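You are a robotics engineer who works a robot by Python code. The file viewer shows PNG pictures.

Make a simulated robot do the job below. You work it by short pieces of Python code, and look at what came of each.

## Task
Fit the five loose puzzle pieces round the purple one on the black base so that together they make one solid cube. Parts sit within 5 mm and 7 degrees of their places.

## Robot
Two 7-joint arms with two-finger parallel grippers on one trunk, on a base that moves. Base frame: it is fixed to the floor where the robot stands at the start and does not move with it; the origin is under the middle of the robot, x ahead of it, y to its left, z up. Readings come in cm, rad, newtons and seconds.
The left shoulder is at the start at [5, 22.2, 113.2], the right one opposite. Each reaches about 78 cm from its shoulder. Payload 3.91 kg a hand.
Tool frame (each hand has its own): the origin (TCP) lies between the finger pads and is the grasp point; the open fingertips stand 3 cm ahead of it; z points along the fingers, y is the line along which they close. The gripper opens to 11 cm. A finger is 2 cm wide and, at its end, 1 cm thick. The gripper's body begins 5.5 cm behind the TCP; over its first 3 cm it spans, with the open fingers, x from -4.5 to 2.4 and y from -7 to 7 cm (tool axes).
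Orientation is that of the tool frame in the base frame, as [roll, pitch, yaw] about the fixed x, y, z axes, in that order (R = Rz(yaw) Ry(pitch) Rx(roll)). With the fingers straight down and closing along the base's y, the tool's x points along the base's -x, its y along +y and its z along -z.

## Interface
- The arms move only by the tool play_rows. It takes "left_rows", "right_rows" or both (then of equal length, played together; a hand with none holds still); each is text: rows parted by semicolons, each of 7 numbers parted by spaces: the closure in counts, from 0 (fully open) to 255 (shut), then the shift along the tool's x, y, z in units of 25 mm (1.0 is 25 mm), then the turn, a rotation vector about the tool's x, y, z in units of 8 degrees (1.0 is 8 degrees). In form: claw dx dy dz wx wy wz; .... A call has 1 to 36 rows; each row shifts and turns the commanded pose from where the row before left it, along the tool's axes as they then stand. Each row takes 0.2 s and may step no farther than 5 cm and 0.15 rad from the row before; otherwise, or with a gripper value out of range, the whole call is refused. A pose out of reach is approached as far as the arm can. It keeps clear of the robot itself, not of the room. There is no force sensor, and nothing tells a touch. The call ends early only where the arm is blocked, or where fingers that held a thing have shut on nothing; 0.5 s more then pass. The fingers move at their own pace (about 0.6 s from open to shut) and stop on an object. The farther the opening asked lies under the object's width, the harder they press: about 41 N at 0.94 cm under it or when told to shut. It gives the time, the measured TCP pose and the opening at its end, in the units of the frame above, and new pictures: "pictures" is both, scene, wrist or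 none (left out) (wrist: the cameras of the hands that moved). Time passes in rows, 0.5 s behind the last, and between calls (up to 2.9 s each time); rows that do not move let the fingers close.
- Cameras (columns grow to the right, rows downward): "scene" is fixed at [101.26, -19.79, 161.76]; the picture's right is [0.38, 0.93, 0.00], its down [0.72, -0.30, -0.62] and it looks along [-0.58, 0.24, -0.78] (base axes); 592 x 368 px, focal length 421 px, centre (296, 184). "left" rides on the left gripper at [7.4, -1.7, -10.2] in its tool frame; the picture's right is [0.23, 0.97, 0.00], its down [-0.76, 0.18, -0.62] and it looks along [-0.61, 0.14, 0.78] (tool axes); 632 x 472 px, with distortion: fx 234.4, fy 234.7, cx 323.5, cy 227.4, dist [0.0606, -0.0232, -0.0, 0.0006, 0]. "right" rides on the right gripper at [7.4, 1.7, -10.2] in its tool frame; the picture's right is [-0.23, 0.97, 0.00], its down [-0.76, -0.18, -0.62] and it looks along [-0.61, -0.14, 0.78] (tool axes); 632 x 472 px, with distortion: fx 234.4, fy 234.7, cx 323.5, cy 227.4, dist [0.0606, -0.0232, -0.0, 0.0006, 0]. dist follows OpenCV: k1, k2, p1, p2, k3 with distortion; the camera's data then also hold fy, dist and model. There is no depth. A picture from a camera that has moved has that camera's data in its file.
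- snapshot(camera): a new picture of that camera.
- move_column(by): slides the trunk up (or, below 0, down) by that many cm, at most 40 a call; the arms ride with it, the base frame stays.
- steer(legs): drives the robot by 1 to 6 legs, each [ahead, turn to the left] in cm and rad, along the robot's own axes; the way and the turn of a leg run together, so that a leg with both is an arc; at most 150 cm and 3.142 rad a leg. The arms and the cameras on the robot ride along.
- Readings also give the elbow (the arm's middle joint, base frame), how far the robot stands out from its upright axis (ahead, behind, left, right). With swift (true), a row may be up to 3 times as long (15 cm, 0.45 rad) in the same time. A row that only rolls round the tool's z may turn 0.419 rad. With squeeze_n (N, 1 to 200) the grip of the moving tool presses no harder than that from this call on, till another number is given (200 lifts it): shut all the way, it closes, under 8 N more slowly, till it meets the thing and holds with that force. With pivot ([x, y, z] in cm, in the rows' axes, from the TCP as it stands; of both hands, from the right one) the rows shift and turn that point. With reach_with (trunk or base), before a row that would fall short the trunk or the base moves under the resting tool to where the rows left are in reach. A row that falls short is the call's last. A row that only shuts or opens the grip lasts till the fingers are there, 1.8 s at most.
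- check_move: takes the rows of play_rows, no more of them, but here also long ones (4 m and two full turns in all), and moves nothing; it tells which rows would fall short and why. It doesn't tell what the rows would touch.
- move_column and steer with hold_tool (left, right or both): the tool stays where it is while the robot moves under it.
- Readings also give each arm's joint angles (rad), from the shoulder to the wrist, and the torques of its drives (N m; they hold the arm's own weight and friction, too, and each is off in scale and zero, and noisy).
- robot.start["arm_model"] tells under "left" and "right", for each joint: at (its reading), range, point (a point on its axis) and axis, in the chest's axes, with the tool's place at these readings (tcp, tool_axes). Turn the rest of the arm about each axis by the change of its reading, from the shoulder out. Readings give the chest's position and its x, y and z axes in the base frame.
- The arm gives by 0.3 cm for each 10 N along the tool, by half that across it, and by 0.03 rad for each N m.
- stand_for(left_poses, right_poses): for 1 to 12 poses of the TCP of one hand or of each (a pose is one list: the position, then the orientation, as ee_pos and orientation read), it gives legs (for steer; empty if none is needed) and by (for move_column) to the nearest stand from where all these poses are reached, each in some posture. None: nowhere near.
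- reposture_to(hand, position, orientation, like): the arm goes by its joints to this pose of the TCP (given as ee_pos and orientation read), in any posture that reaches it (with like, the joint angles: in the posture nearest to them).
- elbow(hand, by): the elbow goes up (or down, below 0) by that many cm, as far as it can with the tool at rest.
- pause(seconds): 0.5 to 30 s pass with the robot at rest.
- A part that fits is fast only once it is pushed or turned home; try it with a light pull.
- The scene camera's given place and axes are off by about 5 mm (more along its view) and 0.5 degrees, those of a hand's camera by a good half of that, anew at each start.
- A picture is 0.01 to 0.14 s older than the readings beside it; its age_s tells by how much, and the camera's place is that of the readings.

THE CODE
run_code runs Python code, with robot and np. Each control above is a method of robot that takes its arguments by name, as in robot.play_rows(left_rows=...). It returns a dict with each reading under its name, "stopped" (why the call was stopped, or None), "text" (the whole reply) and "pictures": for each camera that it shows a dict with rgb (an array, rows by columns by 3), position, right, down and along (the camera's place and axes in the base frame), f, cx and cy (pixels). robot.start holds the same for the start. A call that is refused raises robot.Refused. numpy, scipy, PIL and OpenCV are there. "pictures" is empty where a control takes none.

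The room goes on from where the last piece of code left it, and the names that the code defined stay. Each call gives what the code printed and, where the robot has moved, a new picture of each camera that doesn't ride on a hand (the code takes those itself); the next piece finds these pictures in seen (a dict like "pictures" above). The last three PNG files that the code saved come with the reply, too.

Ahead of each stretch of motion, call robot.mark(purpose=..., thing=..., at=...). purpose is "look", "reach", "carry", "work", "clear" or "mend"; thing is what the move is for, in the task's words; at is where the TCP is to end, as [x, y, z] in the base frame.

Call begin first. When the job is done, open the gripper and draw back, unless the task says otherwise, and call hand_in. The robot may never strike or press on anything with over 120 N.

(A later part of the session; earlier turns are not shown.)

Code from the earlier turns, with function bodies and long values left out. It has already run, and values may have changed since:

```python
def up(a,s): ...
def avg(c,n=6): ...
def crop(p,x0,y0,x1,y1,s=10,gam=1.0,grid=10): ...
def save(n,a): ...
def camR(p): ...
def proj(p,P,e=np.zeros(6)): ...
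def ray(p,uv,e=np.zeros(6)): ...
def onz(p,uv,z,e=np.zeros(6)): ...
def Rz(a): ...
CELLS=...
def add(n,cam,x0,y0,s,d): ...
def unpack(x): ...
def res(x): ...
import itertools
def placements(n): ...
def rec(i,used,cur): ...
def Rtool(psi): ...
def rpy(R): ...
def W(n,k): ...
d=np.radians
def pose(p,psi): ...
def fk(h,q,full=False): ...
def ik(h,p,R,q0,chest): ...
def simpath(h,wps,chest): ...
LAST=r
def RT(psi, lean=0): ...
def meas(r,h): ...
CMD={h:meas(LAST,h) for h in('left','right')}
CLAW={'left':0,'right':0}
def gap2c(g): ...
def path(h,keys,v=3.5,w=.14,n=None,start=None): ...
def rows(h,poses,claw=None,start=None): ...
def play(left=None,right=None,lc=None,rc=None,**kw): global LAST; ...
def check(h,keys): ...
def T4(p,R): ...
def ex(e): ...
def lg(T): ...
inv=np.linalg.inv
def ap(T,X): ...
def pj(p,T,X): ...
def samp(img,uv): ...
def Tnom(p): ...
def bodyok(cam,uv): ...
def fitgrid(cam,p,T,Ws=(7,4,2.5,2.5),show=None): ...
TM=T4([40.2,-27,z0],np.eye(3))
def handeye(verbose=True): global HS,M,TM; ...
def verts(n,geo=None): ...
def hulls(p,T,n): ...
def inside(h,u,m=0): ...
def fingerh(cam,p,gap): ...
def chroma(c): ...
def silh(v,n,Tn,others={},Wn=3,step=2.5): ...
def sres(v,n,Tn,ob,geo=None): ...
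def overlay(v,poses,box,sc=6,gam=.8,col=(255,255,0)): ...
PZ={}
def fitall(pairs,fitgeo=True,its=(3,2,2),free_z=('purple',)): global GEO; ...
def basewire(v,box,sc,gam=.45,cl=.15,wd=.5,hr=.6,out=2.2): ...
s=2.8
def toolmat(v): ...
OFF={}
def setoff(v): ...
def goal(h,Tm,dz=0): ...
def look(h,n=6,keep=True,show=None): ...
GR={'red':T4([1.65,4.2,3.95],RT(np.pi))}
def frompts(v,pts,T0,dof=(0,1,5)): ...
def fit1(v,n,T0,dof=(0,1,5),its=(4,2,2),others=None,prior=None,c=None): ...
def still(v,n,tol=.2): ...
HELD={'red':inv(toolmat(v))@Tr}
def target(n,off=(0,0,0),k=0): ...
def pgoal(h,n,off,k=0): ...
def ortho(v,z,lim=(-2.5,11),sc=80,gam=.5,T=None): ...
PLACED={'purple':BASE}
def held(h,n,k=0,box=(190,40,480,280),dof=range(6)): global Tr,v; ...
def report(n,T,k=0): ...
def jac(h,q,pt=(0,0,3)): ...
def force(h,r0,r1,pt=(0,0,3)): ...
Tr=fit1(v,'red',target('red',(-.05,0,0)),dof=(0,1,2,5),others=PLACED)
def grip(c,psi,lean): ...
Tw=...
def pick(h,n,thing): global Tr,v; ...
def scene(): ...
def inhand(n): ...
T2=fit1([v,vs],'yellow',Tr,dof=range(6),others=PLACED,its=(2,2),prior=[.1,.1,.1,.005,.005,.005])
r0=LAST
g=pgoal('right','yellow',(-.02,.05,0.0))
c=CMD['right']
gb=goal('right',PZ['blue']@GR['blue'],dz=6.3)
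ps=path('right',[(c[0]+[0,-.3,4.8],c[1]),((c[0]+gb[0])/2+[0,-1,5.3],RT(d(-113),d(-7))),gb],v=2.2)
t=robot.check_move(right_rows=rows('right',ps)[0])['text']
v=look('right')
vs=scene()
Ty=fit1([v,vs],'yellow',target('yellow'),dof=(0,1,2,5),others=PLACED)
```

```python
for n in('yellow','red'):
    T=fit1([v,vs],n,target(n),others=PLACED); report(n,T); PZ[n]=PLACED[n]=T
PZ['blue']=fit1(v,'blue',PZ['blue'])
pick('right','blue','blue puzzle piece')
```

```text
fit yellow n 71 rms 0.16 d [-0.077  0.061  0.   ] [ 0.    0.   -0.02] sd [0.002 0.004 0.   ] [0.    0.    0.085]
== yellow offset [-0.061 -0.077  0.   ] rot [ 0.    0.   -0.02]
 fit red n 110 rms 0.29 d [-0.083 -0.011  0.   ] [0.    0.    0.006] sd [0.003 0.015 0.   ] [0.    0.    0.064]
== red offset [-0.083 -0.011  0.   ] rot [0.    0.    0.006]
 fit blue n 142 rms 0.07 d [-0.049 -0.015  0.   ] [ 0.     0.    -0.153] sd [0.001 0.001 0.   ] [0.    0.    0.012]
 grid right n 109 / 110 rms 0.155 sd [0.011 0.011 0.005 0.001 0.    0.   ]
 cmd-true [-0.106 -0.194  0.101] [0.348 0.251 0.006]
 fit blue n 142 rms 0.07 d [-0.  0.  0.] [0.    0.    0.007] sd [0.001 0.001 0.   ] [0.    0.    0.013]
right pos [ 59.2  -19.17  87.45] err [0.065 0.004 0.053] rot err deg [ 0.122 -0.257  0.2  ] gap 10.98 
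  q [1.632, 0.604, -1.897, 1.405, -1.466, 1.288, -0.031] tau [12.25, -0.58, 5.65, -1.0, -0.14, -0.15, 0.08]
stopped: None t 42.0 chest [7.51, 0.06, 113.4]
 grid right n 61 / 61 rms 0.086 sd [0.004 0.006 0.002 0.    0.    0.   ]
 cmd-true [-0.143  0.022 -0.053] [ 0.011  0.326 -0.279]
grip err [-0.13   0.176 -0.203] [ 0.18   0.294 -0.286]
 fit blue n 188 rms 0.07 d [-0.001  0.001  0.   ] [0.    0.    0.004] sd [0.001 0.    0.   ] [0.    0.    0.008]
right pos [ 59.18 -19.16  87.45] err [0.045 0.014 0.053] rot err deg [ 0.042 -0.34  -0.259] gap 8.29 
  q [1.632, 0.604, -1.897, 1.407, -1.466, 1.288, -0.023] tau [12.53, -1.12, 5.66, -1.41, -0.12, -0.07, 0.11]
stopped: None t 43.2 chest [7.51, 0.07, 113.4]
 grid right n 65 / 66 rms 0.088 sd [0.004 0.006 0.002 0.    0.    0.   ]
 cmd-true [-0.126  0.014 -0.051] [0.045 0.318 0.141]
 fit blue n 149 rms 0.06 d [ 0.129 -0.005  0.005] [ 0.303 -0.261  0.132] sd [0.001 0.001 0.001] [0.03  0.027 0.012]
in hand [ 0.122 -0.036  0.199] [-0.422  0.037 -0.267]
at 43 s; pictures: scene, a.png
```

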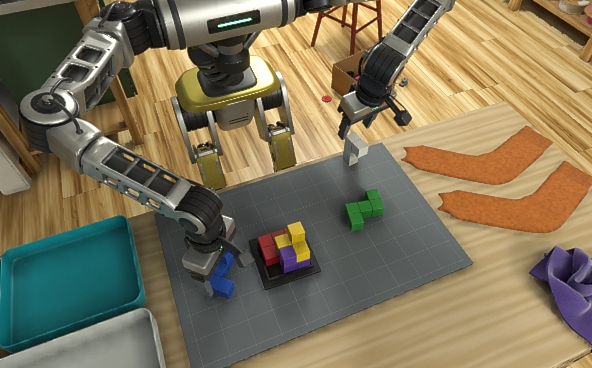

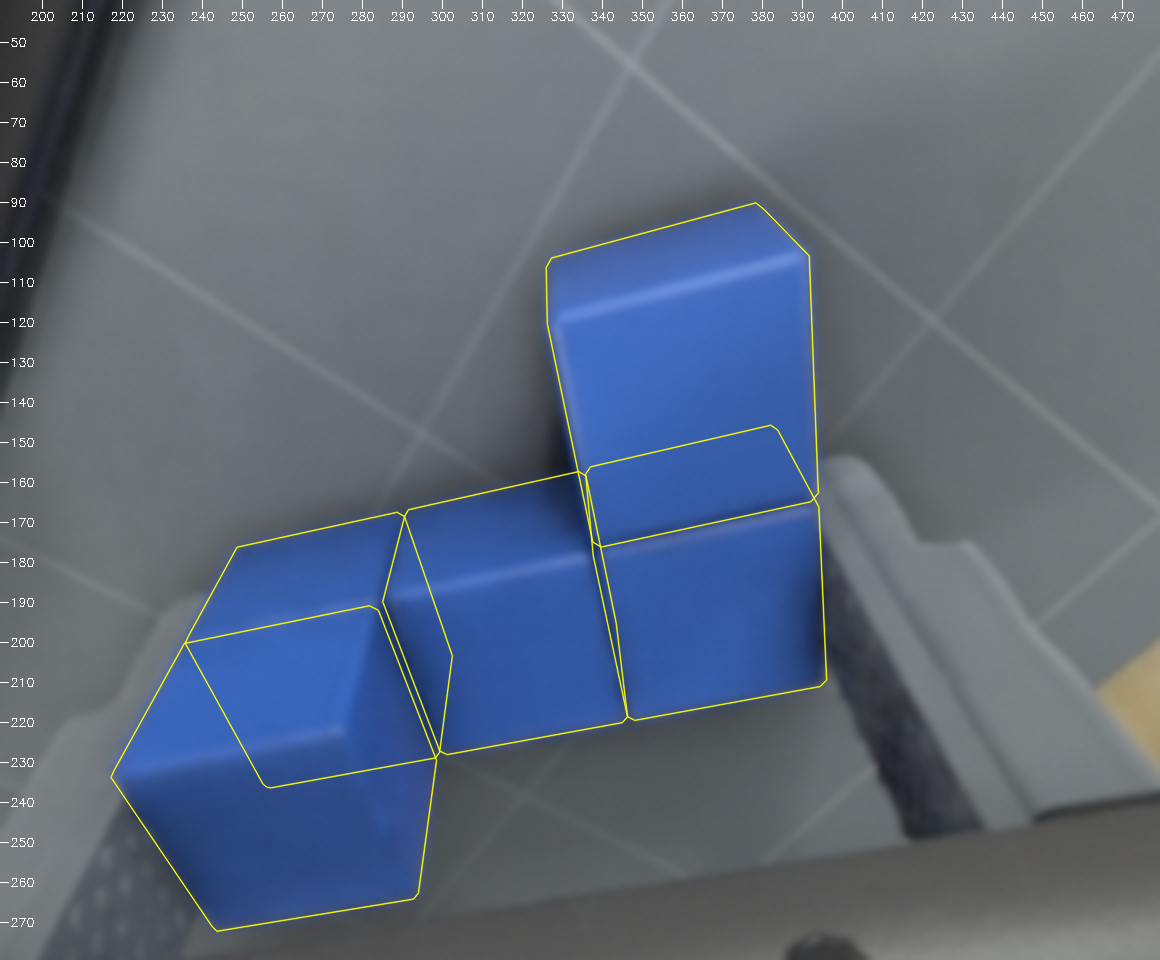

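```python
_g=np.array(list(itertools.product(np.linspace(0,1,5),repeat=3)))
def handpts(gap):
    F=[np.array([-1,sg*gap/2,-5.5])+_g*[2,sg*1.1,8.5] for sg in(-1,1)]+[np.array([-1.1,sg*gap/2,-5.5])+_g*[2.2,sg*1.8,6] for sg in(-1,1)]
    return np.vstack(F+[np.array([-4.5,-7,-8.5])+_g*[6.9,14,3],np.array([4.5,-4.5,-13])+_g*[6,9,5.5]])
def clearance(h,ps,n=None,gaps=None,obst=None):
    out=[]
    for i,(p,R) in enumerate(ps):
        X=handpts(LAST[h+'_finger_gap'] if gaps is None else gaps[i])
        if n: X=np.vstack([X]+[ap(HELD[n],(np.array(k)+_g)*s) for k in CELLS[n]])
        X=ap(inv(TM)@T4(p-OFF[h][0],OFF[h][1].T@R),X); dm=99
        for m,Tm in PZ.items():
            if m==n: continue
            Y=ap(inv(Tm),X)
            for k in CELLS[m]: dm=min(dm,np.linalg.norm(np.maximum(np.abs(Y-(np.array(k)+.5)*s)-s/2,0),axis=1).min())
        out.append(dm)
    print('clear',np.round(out,1)); return np.array(out)
c=CMD['right']
keys=[(c[0]+[-.3,0,4.5],c[1]),pgoal('right','blue',(-1,-10,4)),pgoal('right','blue',(-1.2,-1.5,3.2)),pgoal('right','blue',(-.5,-.5,.8))]
keys[1]=(keys[1][0],Rz(d(12))@keys[1][1])
ps=path('right',keys,v=2.2); t=robot.check_move(right_rows=rows('right',ps)[0])['text']; print(len(ps),t)
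assert 'every row' in t and clearance('right',ps,'blue').min()>.3
robot.mark(purpose='carry',thing='blue puzzle piece',at=pgoal('right','blue',(0,0,0))[0].tolist())
play(right=ps); held('right','blue'); inhand('blue'); r0=LAST
for n in PLACED:
    T=fit1(v,n,PLACED[n],others={**PLACED,'blue':Tr})
    if n!='purple' and T is not None: report(n,T)
save('a.png',overlay(v,{**PLACED,'blue':Tr},(190,30,450,280),5))
```

```text
14 every row is in reach
clear [4.6 5.1 5.4 5.3 5.1 4.8 4.5 4.1 2.7 1.7 1.3 1.1 0.6 0.4]
right pos [57.14 -6.03 91.88] err [0.141 0.039 0.076] rot err deg [ 0.321 -0.142  0.204] gap 8.29 
  q [1.73, 0.311, -1.89, 1.388, -1.356, 1.326, 1.068] tau [13.17, -0.32, 5.7, -1.69, -0.16, -0.15, 0.15]
stopped: None t 46.5 chest [7.68, -0.03, 113.23]
 grid right n 109 / 109 rms 0.130 sd [0.006 0.007 0.003 0.    0.    0.   ]
 cmd-true [-0.294  0.061 -0.086] [-0.187  0.067 -0.301]
 fit blue n 116 rms 0.05 d [-0.017  0.019  0.032] [ 0.181 -0.257  0.024] sd [0.001 0.001 0.002] [0.048 0.029 0.015]
== blue offset [-0.32  -0.512  0.866] rot [-0.036  0.078  0.466]
in hand [ 0.135 -0.061  0.168] [-0.679  0.219 -0.292]
 fit purple n 33 rms 0.10 d [ 0.017 -0.011  0.   ] [ 0.     0.    -0.115] sd [0.001 0.004 0.   ] [0.    0.    0.048]
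 fit red n 19 rms 0.05 d [ 0.023 -0.028  0.   ] [ 0.     0.    -0.154] sd [0.002 0.003 0.   ] [0.    0.    0.052]
== red offset [-0.06  -0.038  0.   ] rot [ 0.     0.    -0.148]
 fit yellow n 112 rms 0.18 d [0.007 0.006 0.   ] [0.    0.    0.314] sd [0.002 0.002 0.   ] [0.    0.    0.039]
== yellow offset [-0.067 -0.07   0.   ] rot [0.    0.    0.294]
at 46 s; pictures: scene, a.png
```

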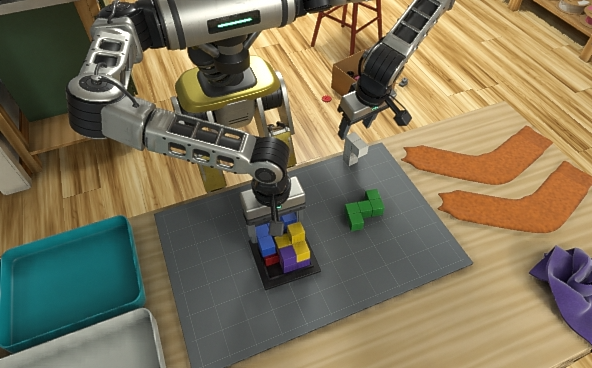

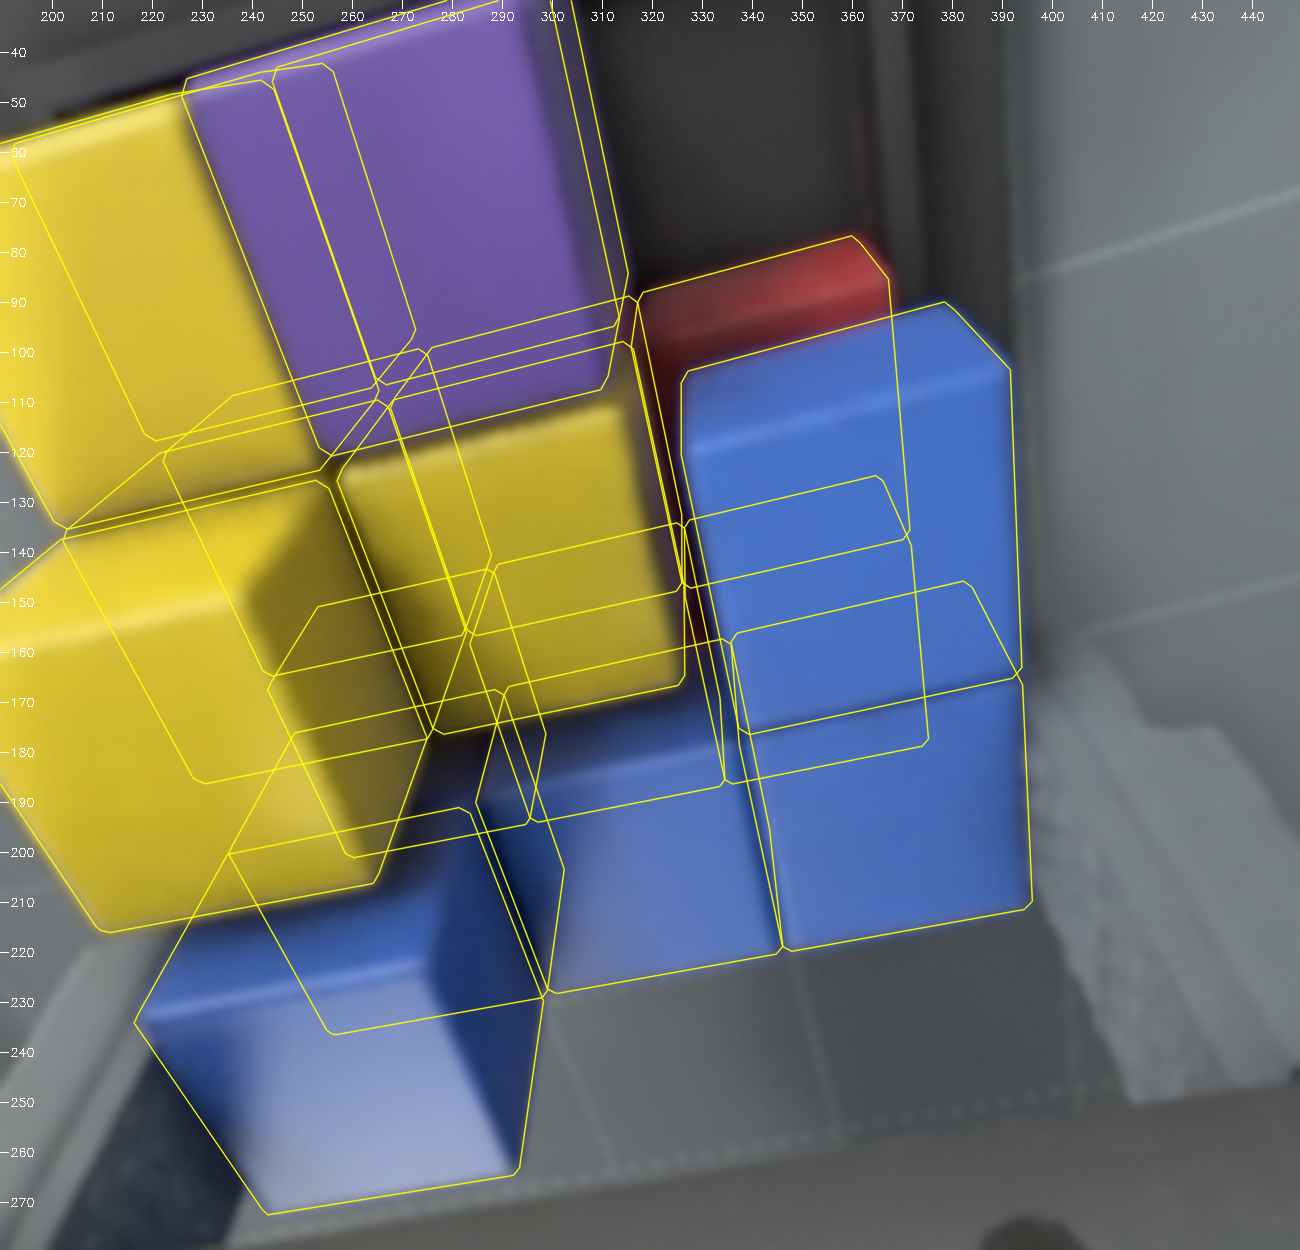

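```python
ps=path('right',[pgoal('right','blue',(-.12,.05,.25)),pgoal('right','blue',(-.08,.08,-.04))],v=.4)
play(right=ps); held('right','blue'); force('right',r0,LAST)
def others(n,upd=True):
    for m in PLACED:
        T=fit1(v,m,PLACED[m],others={**PLACED,n:toolmat(v)@HELD[n]})
        if m!='purple' and T is not None: report(m,T)
others('blue')
```

```text
right pos [57.33 -5.54 90.94] err [ 0.069 -0.055  0.043] rot err deg [-0.067 -0.275  0.213] gap 8.29 
  q [1.714, 0.286, -1.899, 1.372, -1.368, 1.312, 1.087] tau [12.36, -1.32, 5.05, -1.29, 0.08, -0.21, 0.17]
stopped: None t 47.9 chest [7.67, -0.04, 113.24]
 grid right n 99 / 99 rms 0.118 sd [0.006 0.006 0.003 0.    0.    0.   ]
 cmd-true [-0.089  0.013 -0.135] [ 0.075  0.304 -0.274]
 fit blue n 94 rms 0.05 d [0.004 0.013 0.016] [-0.455  0.444 -0.165] sd [0.001 0.001 0.002] [0.053 0.039 0.017]
== blue offset [-0.266  0.106  0.026] rot [ 0.194  0.205 -0.193]
force [ 0.751 -0.991  2.392] torque [ 0.04  -0.006  0.017]
 fit purple n 34 rms 0.10 d [0.011 0.01  0.   ] [ 0.     0.    -0.065] sd [0.001 0.003 0.   ] [0.   0.   0.04]
 fit red n 18 rms 0.05 d [ 0.024 -0.042  0.   ] [ 0.     0.    -0.198] sd [0.003 0.003 0.   ] [0.    0.    0.067]
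== red offset [-0.059 -0.053  0.   ] rot [ 0.     0.    -0.192]
 fit yellow n 121 rms 0.35 d [0.125 0.018 0.   ] [ 0.     0.    -0.191] sd [0.003 0.004 0.   ] [0.    0.    0.089]
== yellow offset [-0.078  0.048  0.   ] rot [ 0.     0.    -0.211]
at 48 s; pictures: scene, a.png
```

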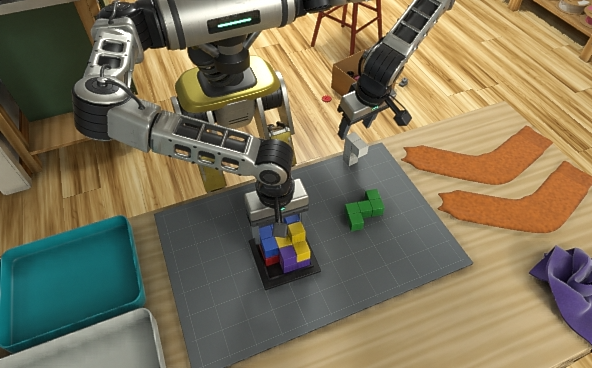

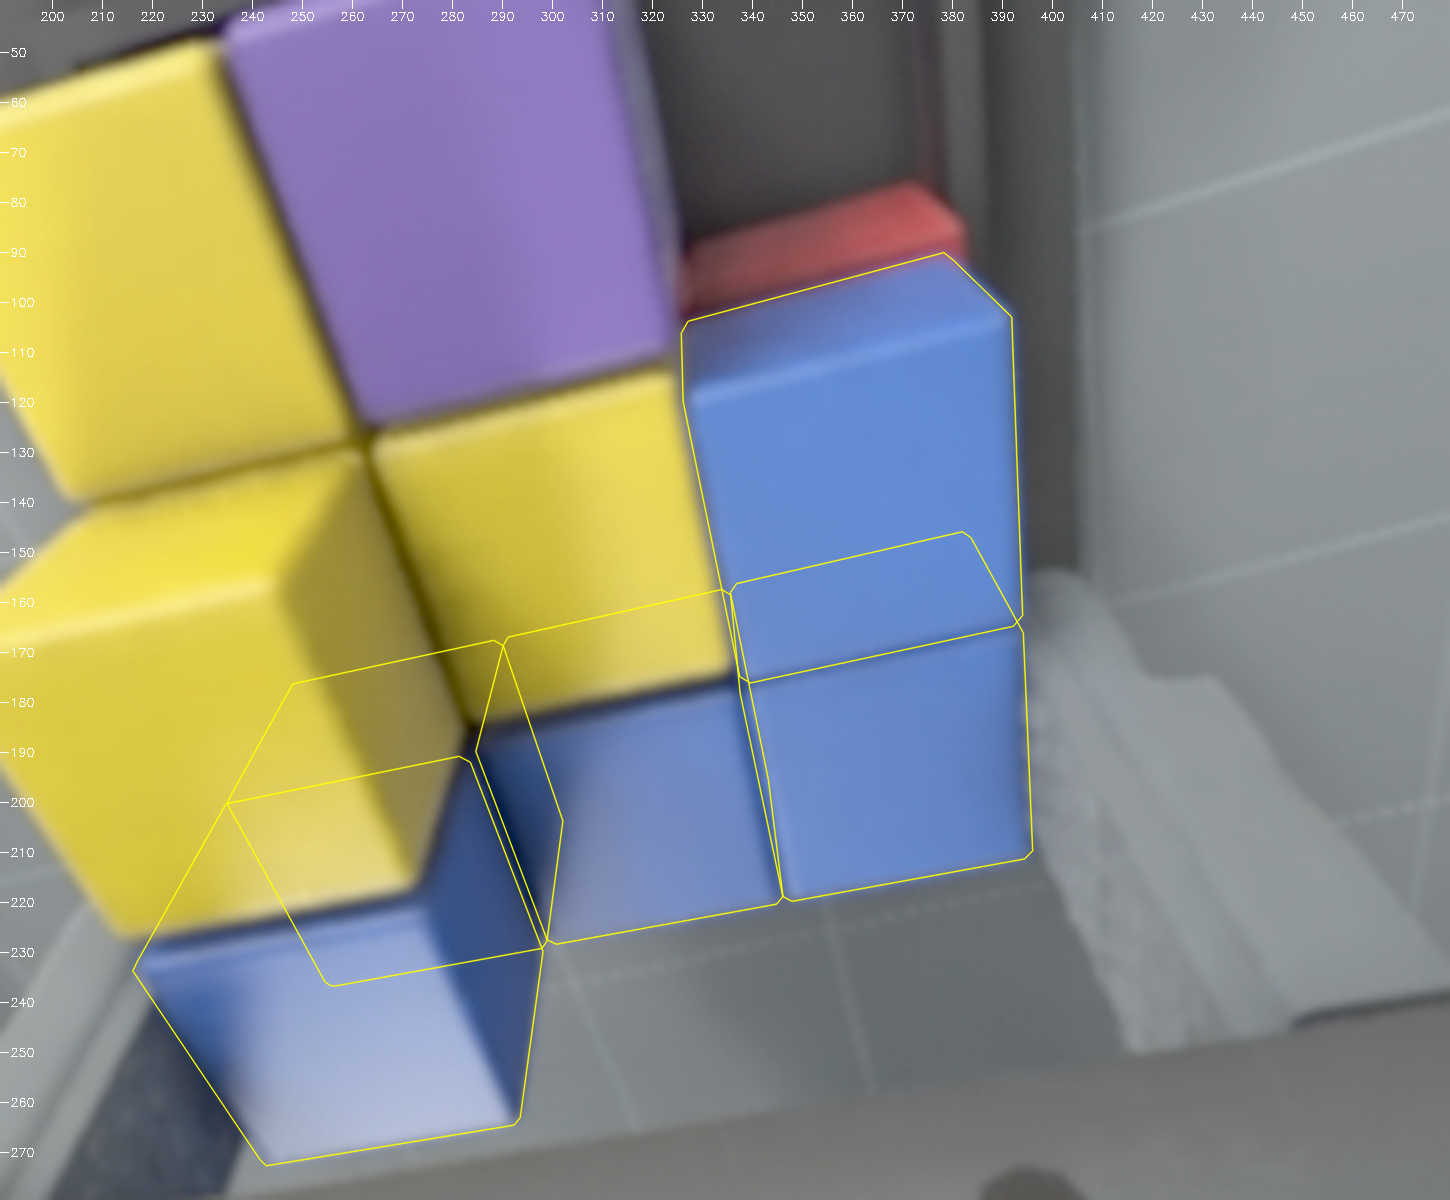

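```python
c=CMD['right']
play(right=[(c[0]+[.1,0,.08],c[1]),(c[0]+[.2,0,.04],c[1])]); held('right','blue'); force('right',r0,LAST)
```

```text
right pos [57.37 -5.46 90.94] err [-0.091  0.025  0.003] rot err deg [-0.119 -0.157 -0.073] gap 8.29 
  q [1.712, 0.279, -1.897, 1.356, -1.367, 1.318, 1.084] tau [12.16, -1.42, 5.32, -1.85, 0.0, -0.4, 0.1]
stopped: None t 48.8 chest [7.65, -0.05, 113.23]
 grid right n 103 / 103 rms 0.116 sd [0.006 0.006 0.003 0.    0.    0.   ]
 cmd-true [-0.047 -0.065 -0.096] [ 0.158  0.211 -0.061]
 fit blue n 94 rms 0.07 d [-0.001  0.003  0.002] [-0.202  0.166 -0.1  ] sd [0.001 0.002 0.003] [0.076 0.053 0.023]
== blue offset [-0.111  0.187  0.029] rot [ 0.273  0.496 -0.506]
force [-0.442 -1.407  2.453] torque [ 0.008 -0.083 -0.032]
at 49 s; pictures: scene, a.png
```

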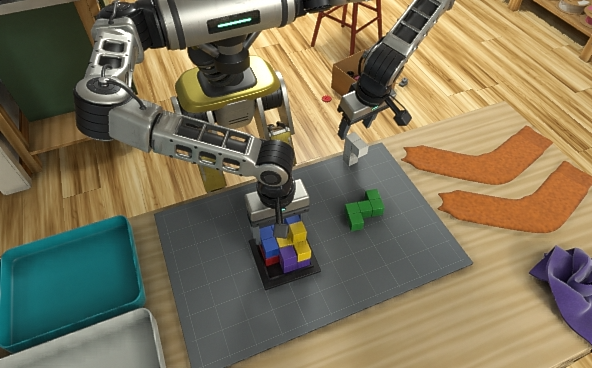

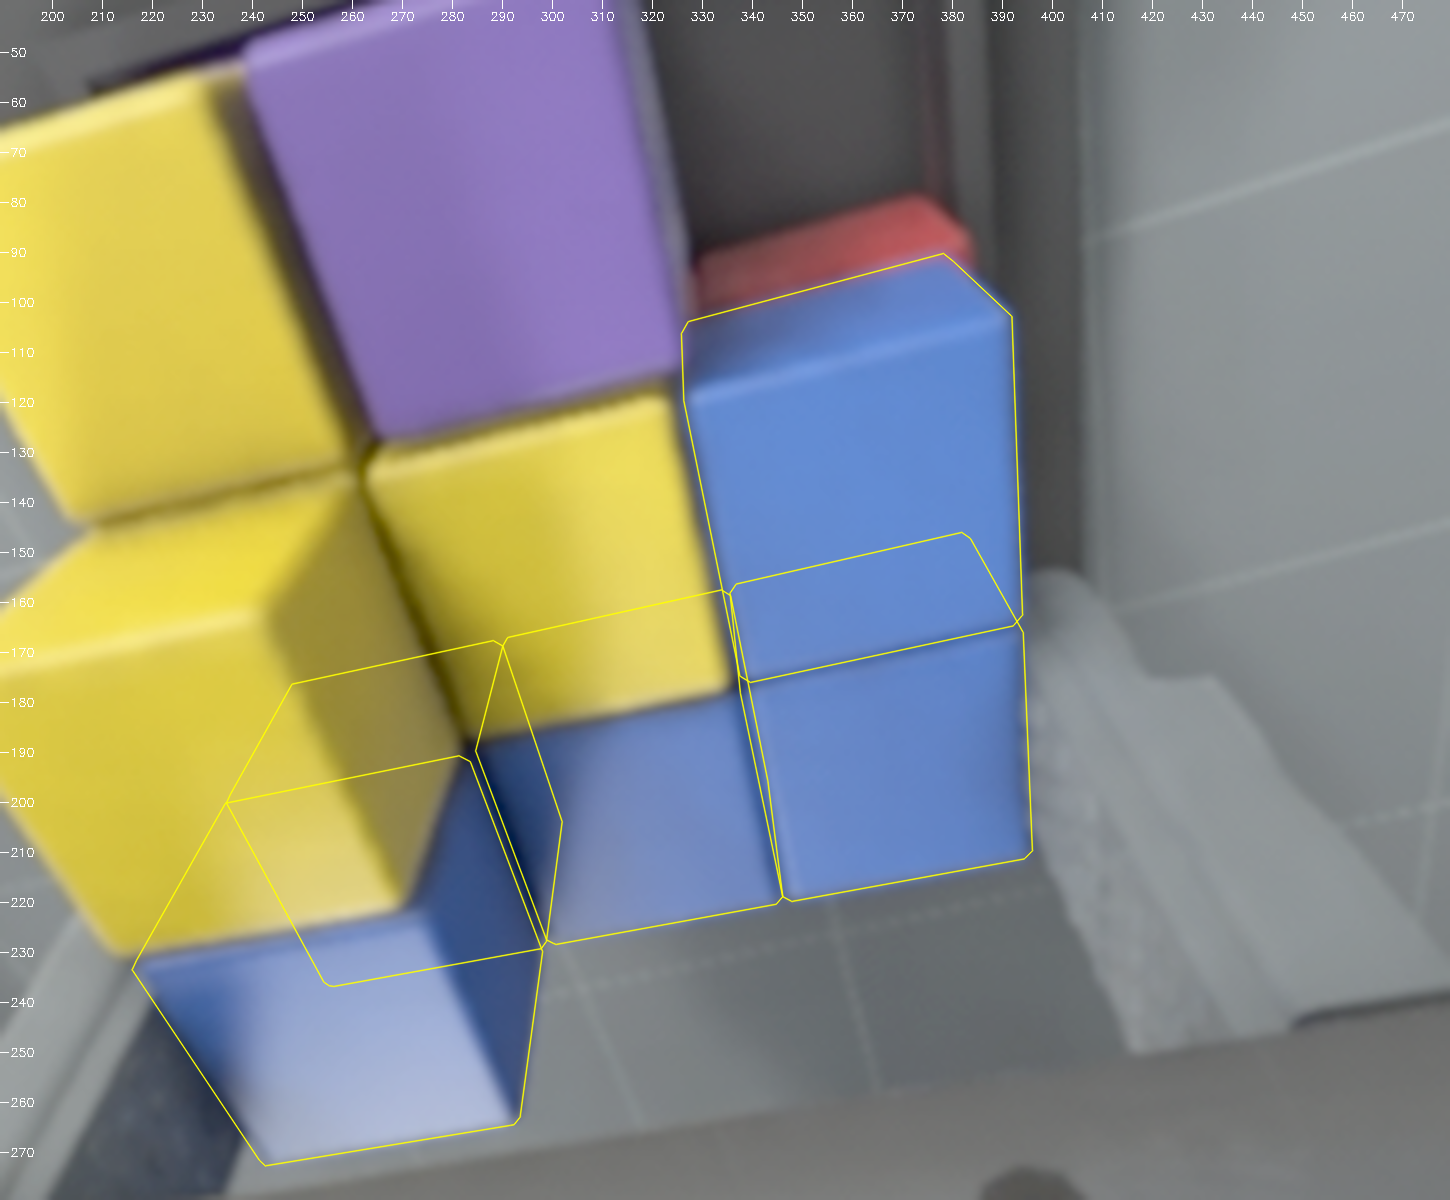

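```python
c=CMD['right']; g=(c[0]+[-.02,-.1,0],c[1])
robot.mark(purpose='clear',thing='blue puzzle piece',at=g[0].tolist())
play(right=[g,g],rc=[255,gap2c(10.5)])
v=look('right')
PLACED['blue']=Tr
for n in('blue','yellow','red'):
    T=fit1(v,n,PLACED[n],others=PLACED,its=(6,3,2))
    if T is not None: report(n,T); PLACED[n]=PZ[n]=T
save('a.png',overlay(v,{k:PLACED[k] for k in('blue','yellow')},(130,20,450,280),4))
```

```text
right pos [57.5  -5.44 90.99] err [0.059 0.145 0.053] rot err deg [-0.113 -0.043  0.156] gap 10.46 
  q [1.71, 0.283, -1.899, 1.358, -1.368, 1.316, 1.08] tau [12.61, -0.67, 5.71, -2.0, -0.1, -0.06, 0.09]
stopped: None t 49.5 chest [7.67, -0.03, 113.23]
 grid right n 101 / 101 rms 0.123 sd [0.007 0.006 0.003 0.    0.    0.   ]
 cmd-true [-0.119 -0.035  0.003] [ 0.153  0.201 -0.148]
 fit blue n 115 rms 0.28 d [0.077 0.063 0.   ] [ 0.     0.    -0.064] sd [0.003 0.004 0.   ] [0.    0.    0.063]
== blue offset [-0.049  0.11   0.028] rot [ 0.273  0.496 -0.57 ]
 fit yellow n 92 rms 0.08 d [0.107 0.019 0.   ] [ 0.     0.    -0.195] sd [0.001 0.001 0.   ] [0.    0.    0.018]
== yellow offset [-0.08   0.031  0.   ] rot [ 0.     0.    -0.215]
 fit red n 20 rms 0.05 d [ 0.029 -0.04   0.   ] [ 0.     0.    -0.286] sd [0.002 0.002 0.   ] [0.    0.    0.051]
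== red offset [-0.054 -0.05   0.   ] rot [ 0.    0.   -0.28]
at 50 s; pictures: scene, a.png
```

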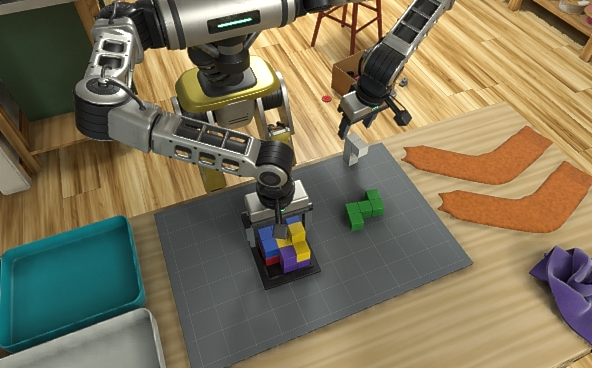

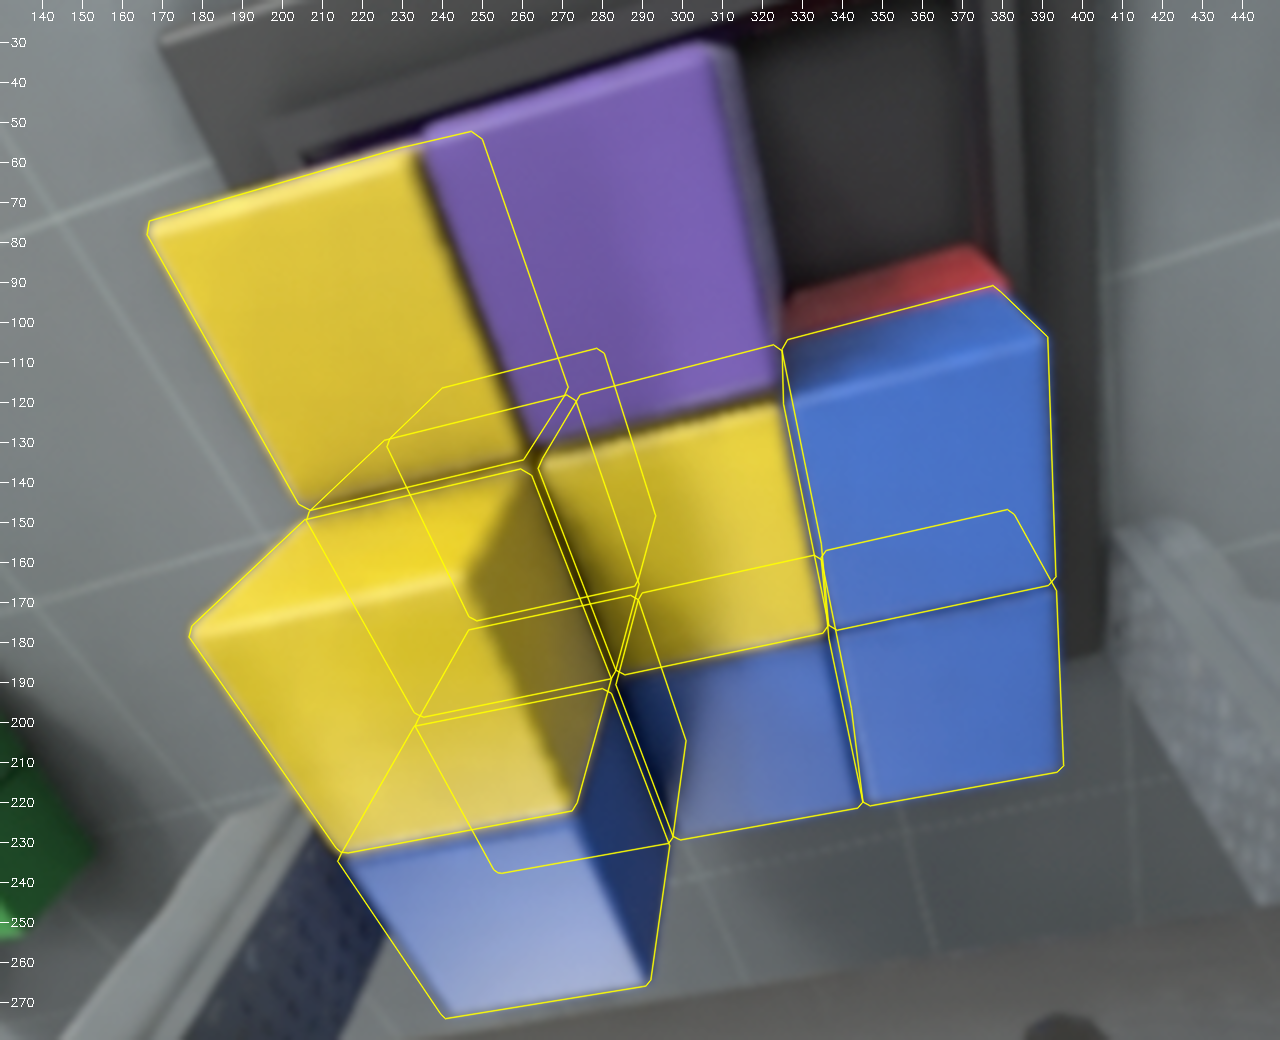

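```python
T=fit1(v,'blue',target('blue'),dof=(0,1,2,5),others=PLACED); report('blue',T); PLACED['blue']=PZ['blue']=T
c=CMD['right']
ps=path('right',[(c[0]+[0,0,7.5],c[1]),(np.array([56,-14,102.5]),RT(d(-200))),(np.array([54,-33,103.]),RT(d(-250)))],v=2.8)
t=robot.check_move(right_rows=rows('right',ps)[0])['text']; print(len(ps),t)
assert 'every row' in t and clearance('right',ps).min()>.5
robot.mark(purpose='clear',thing='blue puzzle piece',at=ps[-1][0].tolist())
play(right=ps); vr=look('right'); save('b.png',up(vr['p']['rgb'][:300],2))
PZ['white']=Tw
pick('left','white','white puzzle piece')
```

```text
fit blue n 115 rms 0.06 d [-0.104 -0.078 -0.032] [ 0.     0.    -0.577] sd [0.    0.001 0.001] [0.    0.    0.011]
== blue offset [-0.078  0.104 -0.032] rot [ 0.     0.    -0.577]
15 every row is in reach
clear [ 0.9  1.   1.6  3.3  4.8  6.1  7.5  9.2 10.4 11.8 13.9 16.4 19.3 21.4 22.4]
right pos [ 54.34 -32.95 102.9 ] err [ 0.34  0.05 -0.1 ] rot err deg [0.173 0.027 0.042] gap 10.46 
  q [2.072, 0.993, -1.988, 1.587, -1.304, 1.58, 1.761] tau [9.93, -4.49, 5.88, -2.24, -0.17, -0.04, 0.09]
stopped: None t 53.1 chest [7.67, -0.03, 113.24]
 grid right n 102 / 103 rms 0.144 sd [0.033 0.058 0.013 0.002 0.001 0.   ]
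 cmd-true [-0.214  0.16   0.213] [-0.313 -0.103 -0.111]
 grid left n 117 / 117 rms 0.126 sd [0.012 0.013 0.01  0.001 0.    0.   ]
 cmd-true [-0.006  0.142  0.117] [-0.142 -0.091 -0.174]
 fit white n 83 rms 0.18 d [ 0.001 -0.007  0.   ] [ 0.     0.    -0.012] sd [0.003 0.003 0.   ] [0.    0.    0.073]
left pos [42.54 19.56 92.74] err [ 0.032 -0.143 -0.159] rot err deg [0.327 0.19  0.124] gap 5.95 
  q [1.977, 0.827, -2.147, 1.995, -1.168, 1.325, 1.145] tau [11.71, -2.16, 5.07, -0.22, 0.18, -0.03, 0.11]
stopped: None t 54.5 chest [7.67, -0.04, 113.24]
 grid left n 105 / 105 rms 0.113 sd [0.008 0.009 0.006 0.    0.    0.   ]
 cmd-true [-0.092  0.076  0.181] [-0.284 -0.28  -0.142]
grip err [ 0.096 -0.052 -0.011] [ 0.173 -0.165 -0.014]
 fit white n 100 rms 0.33 d [ 0.01  -0.007  0.   ] [0.    0.    0.123] sd [0.005 0.005 0.   ] [0.    0.    0.124]
left pos [42.53 19.56 92.75] err [ 0.022 -0.143 -0.149] rot err deg [0.336 0.133 0.124] gap 2.68 
  q [1.977, 0.827, -2.147, 1.997, -1.169, 1.325, 1.145] tau [12.03, -1.95, 5.2, -0.29, 0.28, 0.03, 0.03]
stopped: None t 55.5 chest [7.67, -0.04, 113.24]
 grid left n 106 / 106 rms 0.116 sd [0.009 0.009 0.006 0.001 0.    0.   ]
 cmd-true [-0.085  0.082  0.17 ] [-0.32  -0.252 -0.136]
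 fit white n 62 rms 0.10 d [0.024 0.034 0.023] [-0.708  0.167 -0.286] sd [0.004 0.002 0.005] [0.036 0.028 0.051]
in hand [-0.056 -0.038 -0.011] [-0.814 -0.034  0.477]
at 56 s; pictures: scene, b.png, a.png
```

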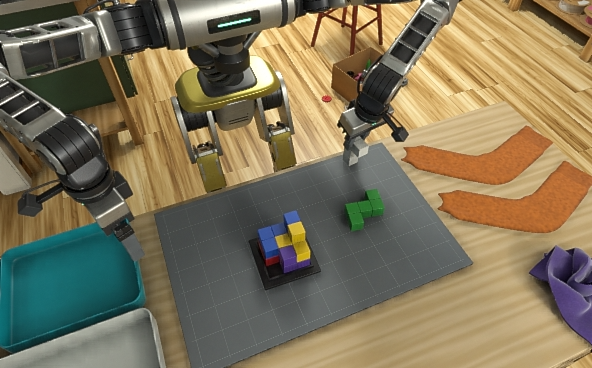

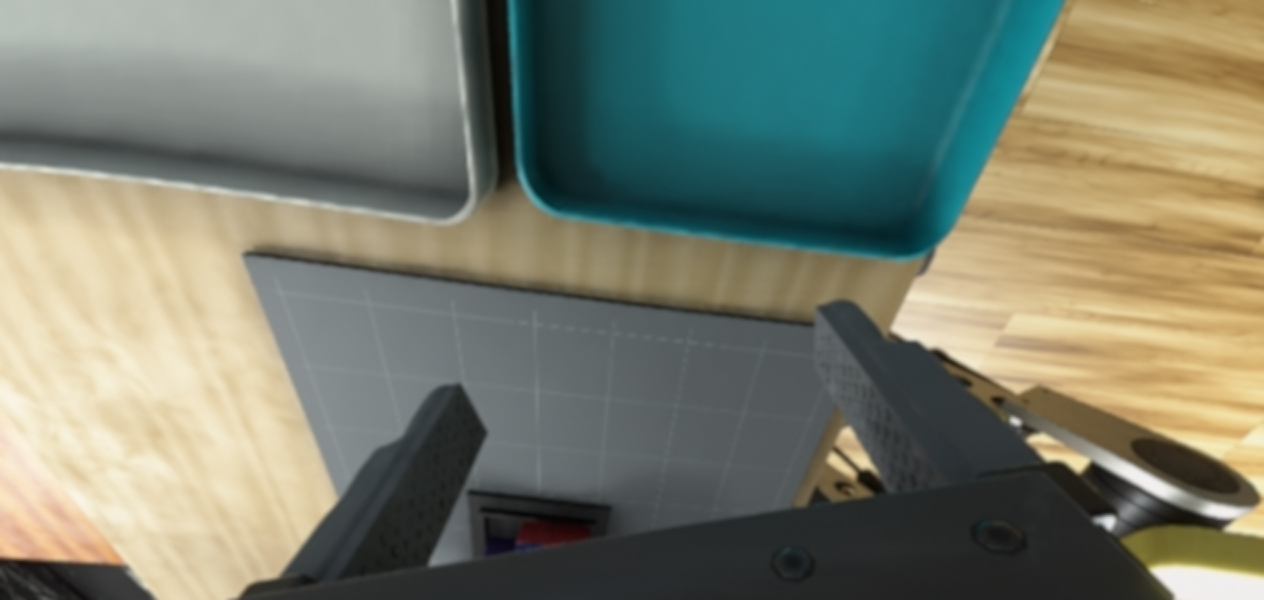

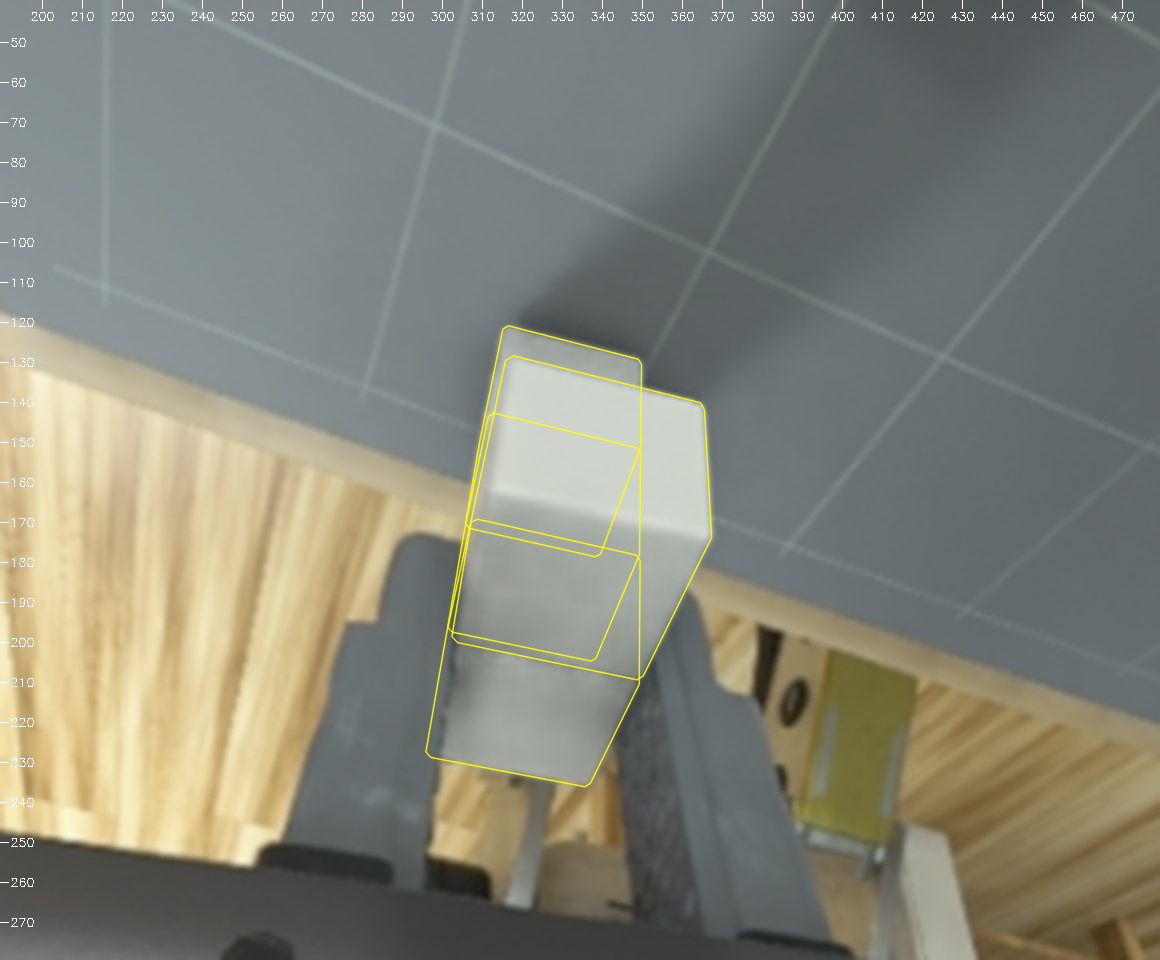

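```python
inhand('red')
HELD['white']=ex(np.r_[-.08,-.02,0,d(-.15),d(.1),d(.1)])@inv(GR['white'])
c=CMD['left']; k2=pgoal('left','white',(-2,1,9))
keys=[(c[0]+[1,-1,5],Rz(d(-12))@c[1]),(np.array([49,6,104.]),RT(d(95),d(15))),(k2[0],Rz(d(25))@k2[1]),pgoal('left','white',(1.,-1.,6)),pgoal('left','white',(.5,-.5,1.3))]
ps=path('left',keys,v=2.0); t=robot.check_move(left_rows=rows('left',ps)[0])['text']; print(len(ps),t)
assert 'every row' in t and clearance('left',ps,'white').min()>.3
robot.mark(purpose='carry',thing='white puzzle piece',at=pgoal('left','white',(0,0,0))[0].tolist())
play(left=ps); r0=LAST; v=look('left'); vs=scene(); Tr=toolmat(v)@HELD['white']; report('white',Tr)
T=fit1([v,vs],'white',Tr,dof=range(6),others=PLACED,prior=[.1,.1,.1,.005,.005,.005],its=(2,2)); report('white',T); others('white')
save('a.png',overlay(v,{'white':Tr},(230,50,480,270),5)); save('b.png',overlay(vs,{'white':Tr},(245,200,335,295),10))
```

```text
in hand [-0.015  0.031 -0.084] [-0.095 -0.425 -0.262]
30 every row is in reach
clear [ 8.   8.6  9.5  9.4  9.1  8.9  8.8  9.   9.4 10.1  9.9 10.  10.   9.5  7.8  6.   4.1  2.5  1.6  1.4  1.2  1.   0.9  1.9  2.3  1.4  1.   0.9  0.7
  0.5]
left pos [62.29 -9.03 94.74] err [-0.082 -0.057 -0.25 ] rot err deg [0.288 0.171 0.414] gap 2.68 
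  q [1.672, -0.178, -1.778, 0.892, -1.58, 1.318, -2.091] tau [16.18, 0.09, 4.64, -1.06, -0.14, -0.11, 0.06]
stopped: None t 62.0 chest [7.67, -0.03, 113.27]
 grid left n 148 / 148 rms 0.135 sd [0.009 0.009 0.004 0.    0.    0.   ]
 cmd-true [ 0.231 -0.003  0.291] [-0.177 -0.203 -0.289]
== white offset [ 0.184 -0.438  1.179] rot [-0.14  -0.056  0.153]
 fit white n 57 rms 0.11 d [-0.028 -0.056 -0.024] [-0.239  0.482 -0.028] sd [0.008 0.003 0.006] [0.043 0.103 0.067]
== white offset [ 0.212 -0.382  1.155] rot [ 0.099 -0.537  0.126]
purple NOT FOUND
 fit red n 39 rms 0.04 d [0.003 0.154 0.   ] [0.    0.    0.237] sd [0.    0.002 0.   ] [0.   0.   0.01]
== red offset [-0.051  0.103  0.   ] rot [ 0.     0.    -0.043]
 fit yellow n 43 rms 0.06 d [0.034 0.004 0.   ] [0.    0.    0.611] sd [0.001 0.001 0.   ] [0.    0.    0.052]
== yellow offset [-0.084  0.065  0.   ] rot [0.    0.    0.395]
 fit blue n 176 rms 0.20 d [ 0.013 -0.017  0.   ] [0.    0.    0.087] sd [0.002 0.001 0.   ] [0.    0.    0.022]
== blue offset [-0.095  0.091 -0.032] rot [ 0.    0.   -0.49]
at 62 s; pictures: scene, a.png, b.png
```

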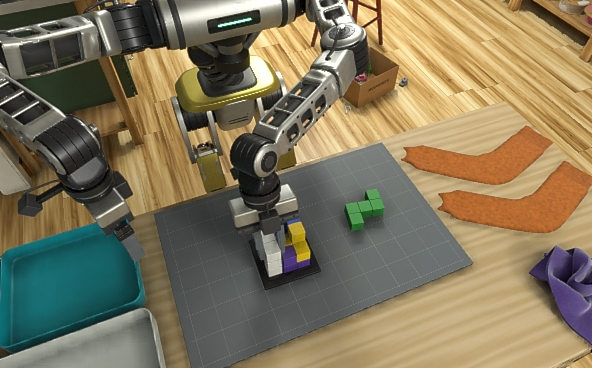

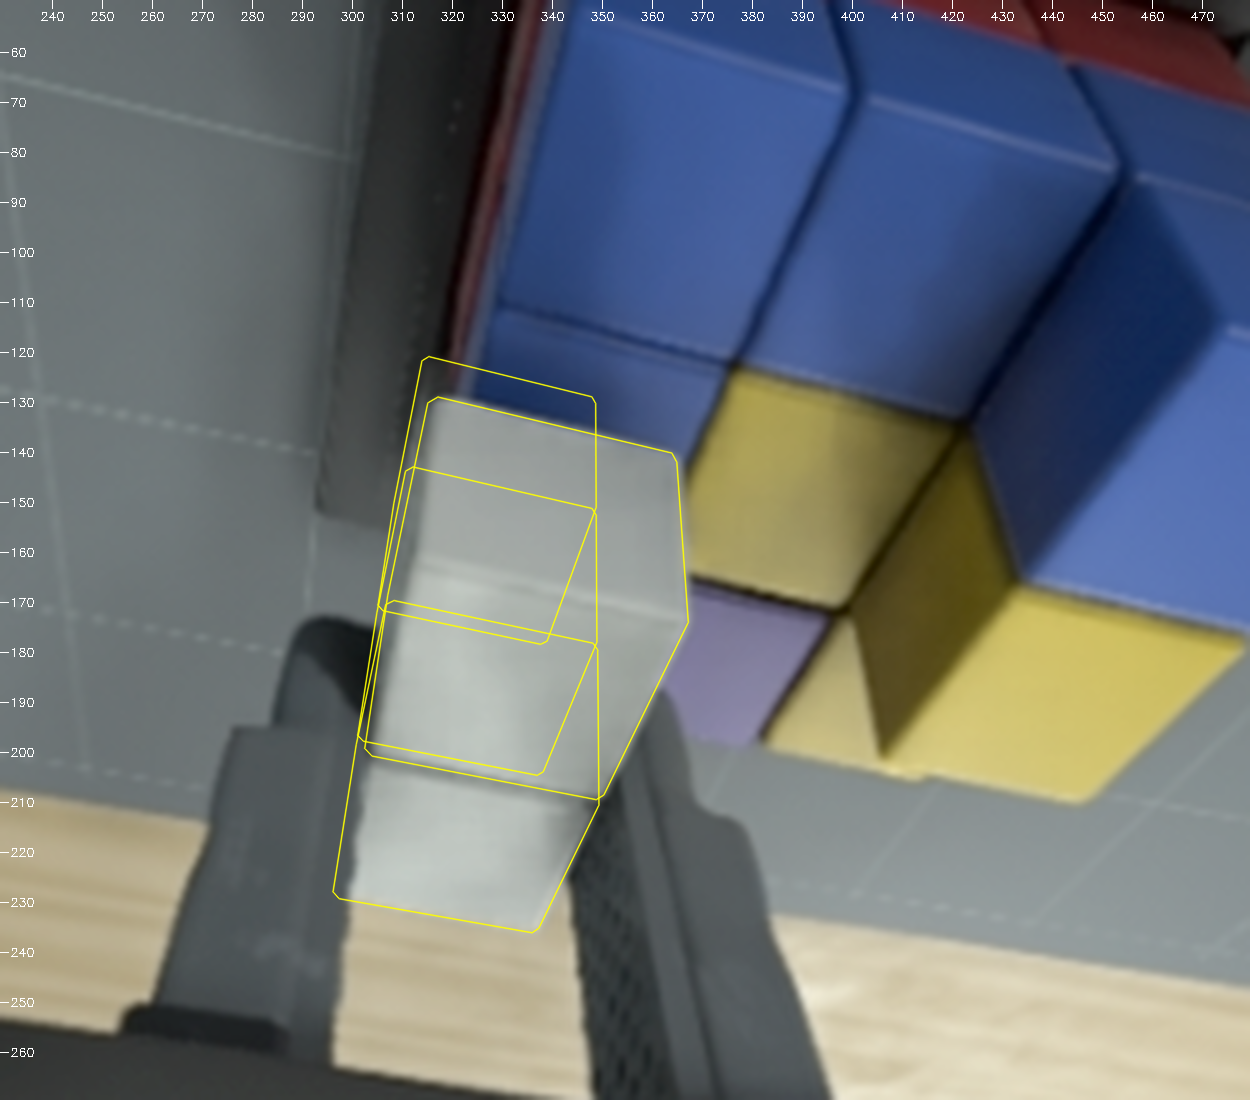

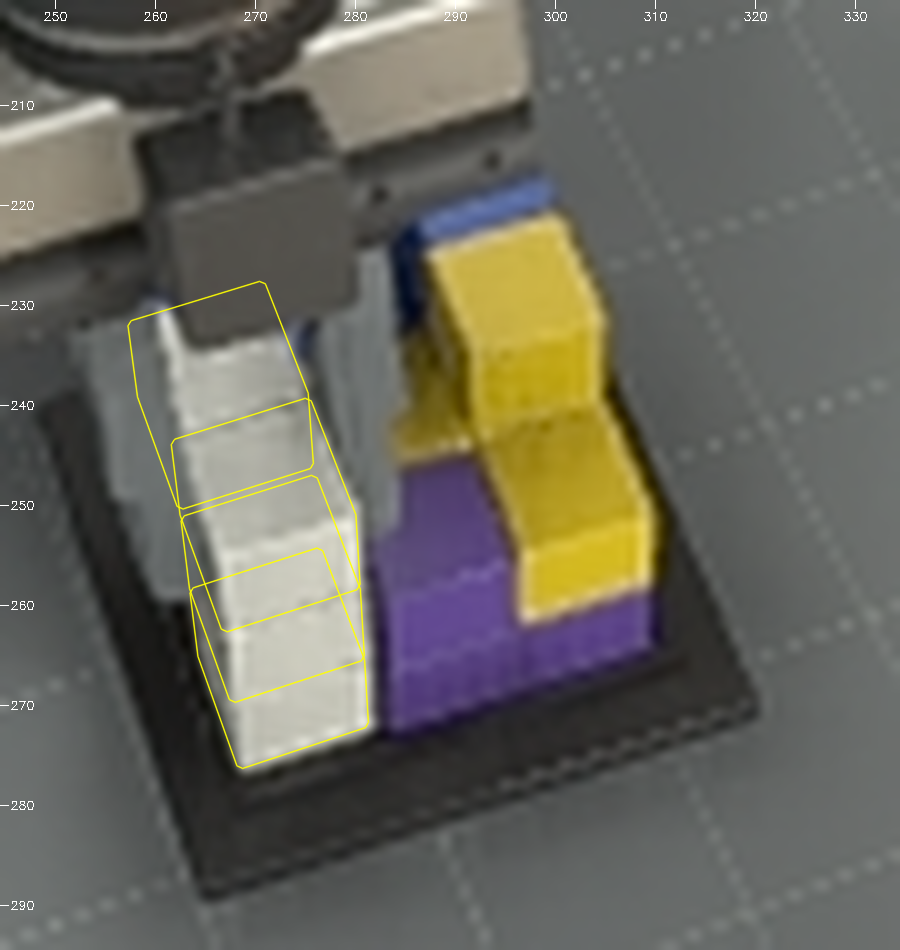

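```python
ps=path('left',[pgoal('left','white',(.02,-.07,.8)),pgoal('left','white',(.01,-.06,0.0))],v=.4)
play(left=ps); v=look('left'); Tr=toolmat(v)@HELD['white']; report('white',Tr); force('left',r0,LAST,(0,0,8))
vs=scene(); save('a.png',overlay(v,{'white':Tr},(230,50,480,270),4)); save('b.png',crop(vs['p'],245,200,335,295,8))
```

```text
left pos [62.37 -8.82 93.92] err [ 0.153 -0.222  0.109] rot err deg [0.151 0.235 0.051] gap 2.68 
  q [1.658, -0.169, -1.785, 0.901, -1.587, 1.307, -2.094] tau [13.89, 0.65, 3.29, -0.58, -0.26, -0.61, 0.1]
stopped: None t 63.3 chest [7.38, -0.02, 113.23]
 grid left n 143 / 143 rms 0.123 sd [0.007 0.007 0.003 0.    0.    0.   ]
 cmd-true [ 0.162  0.139 -0.103] [-0.139 -0.266 -0.005]
== white offset [ 0.081 -0.204  0.394] rot [-0.042  0.061 -0.283]
force [-2.819  1.445  6.714] torque [ 0.017  0.062 -0.018]
at 63 s; pictures: scene, a.png, b.png
```

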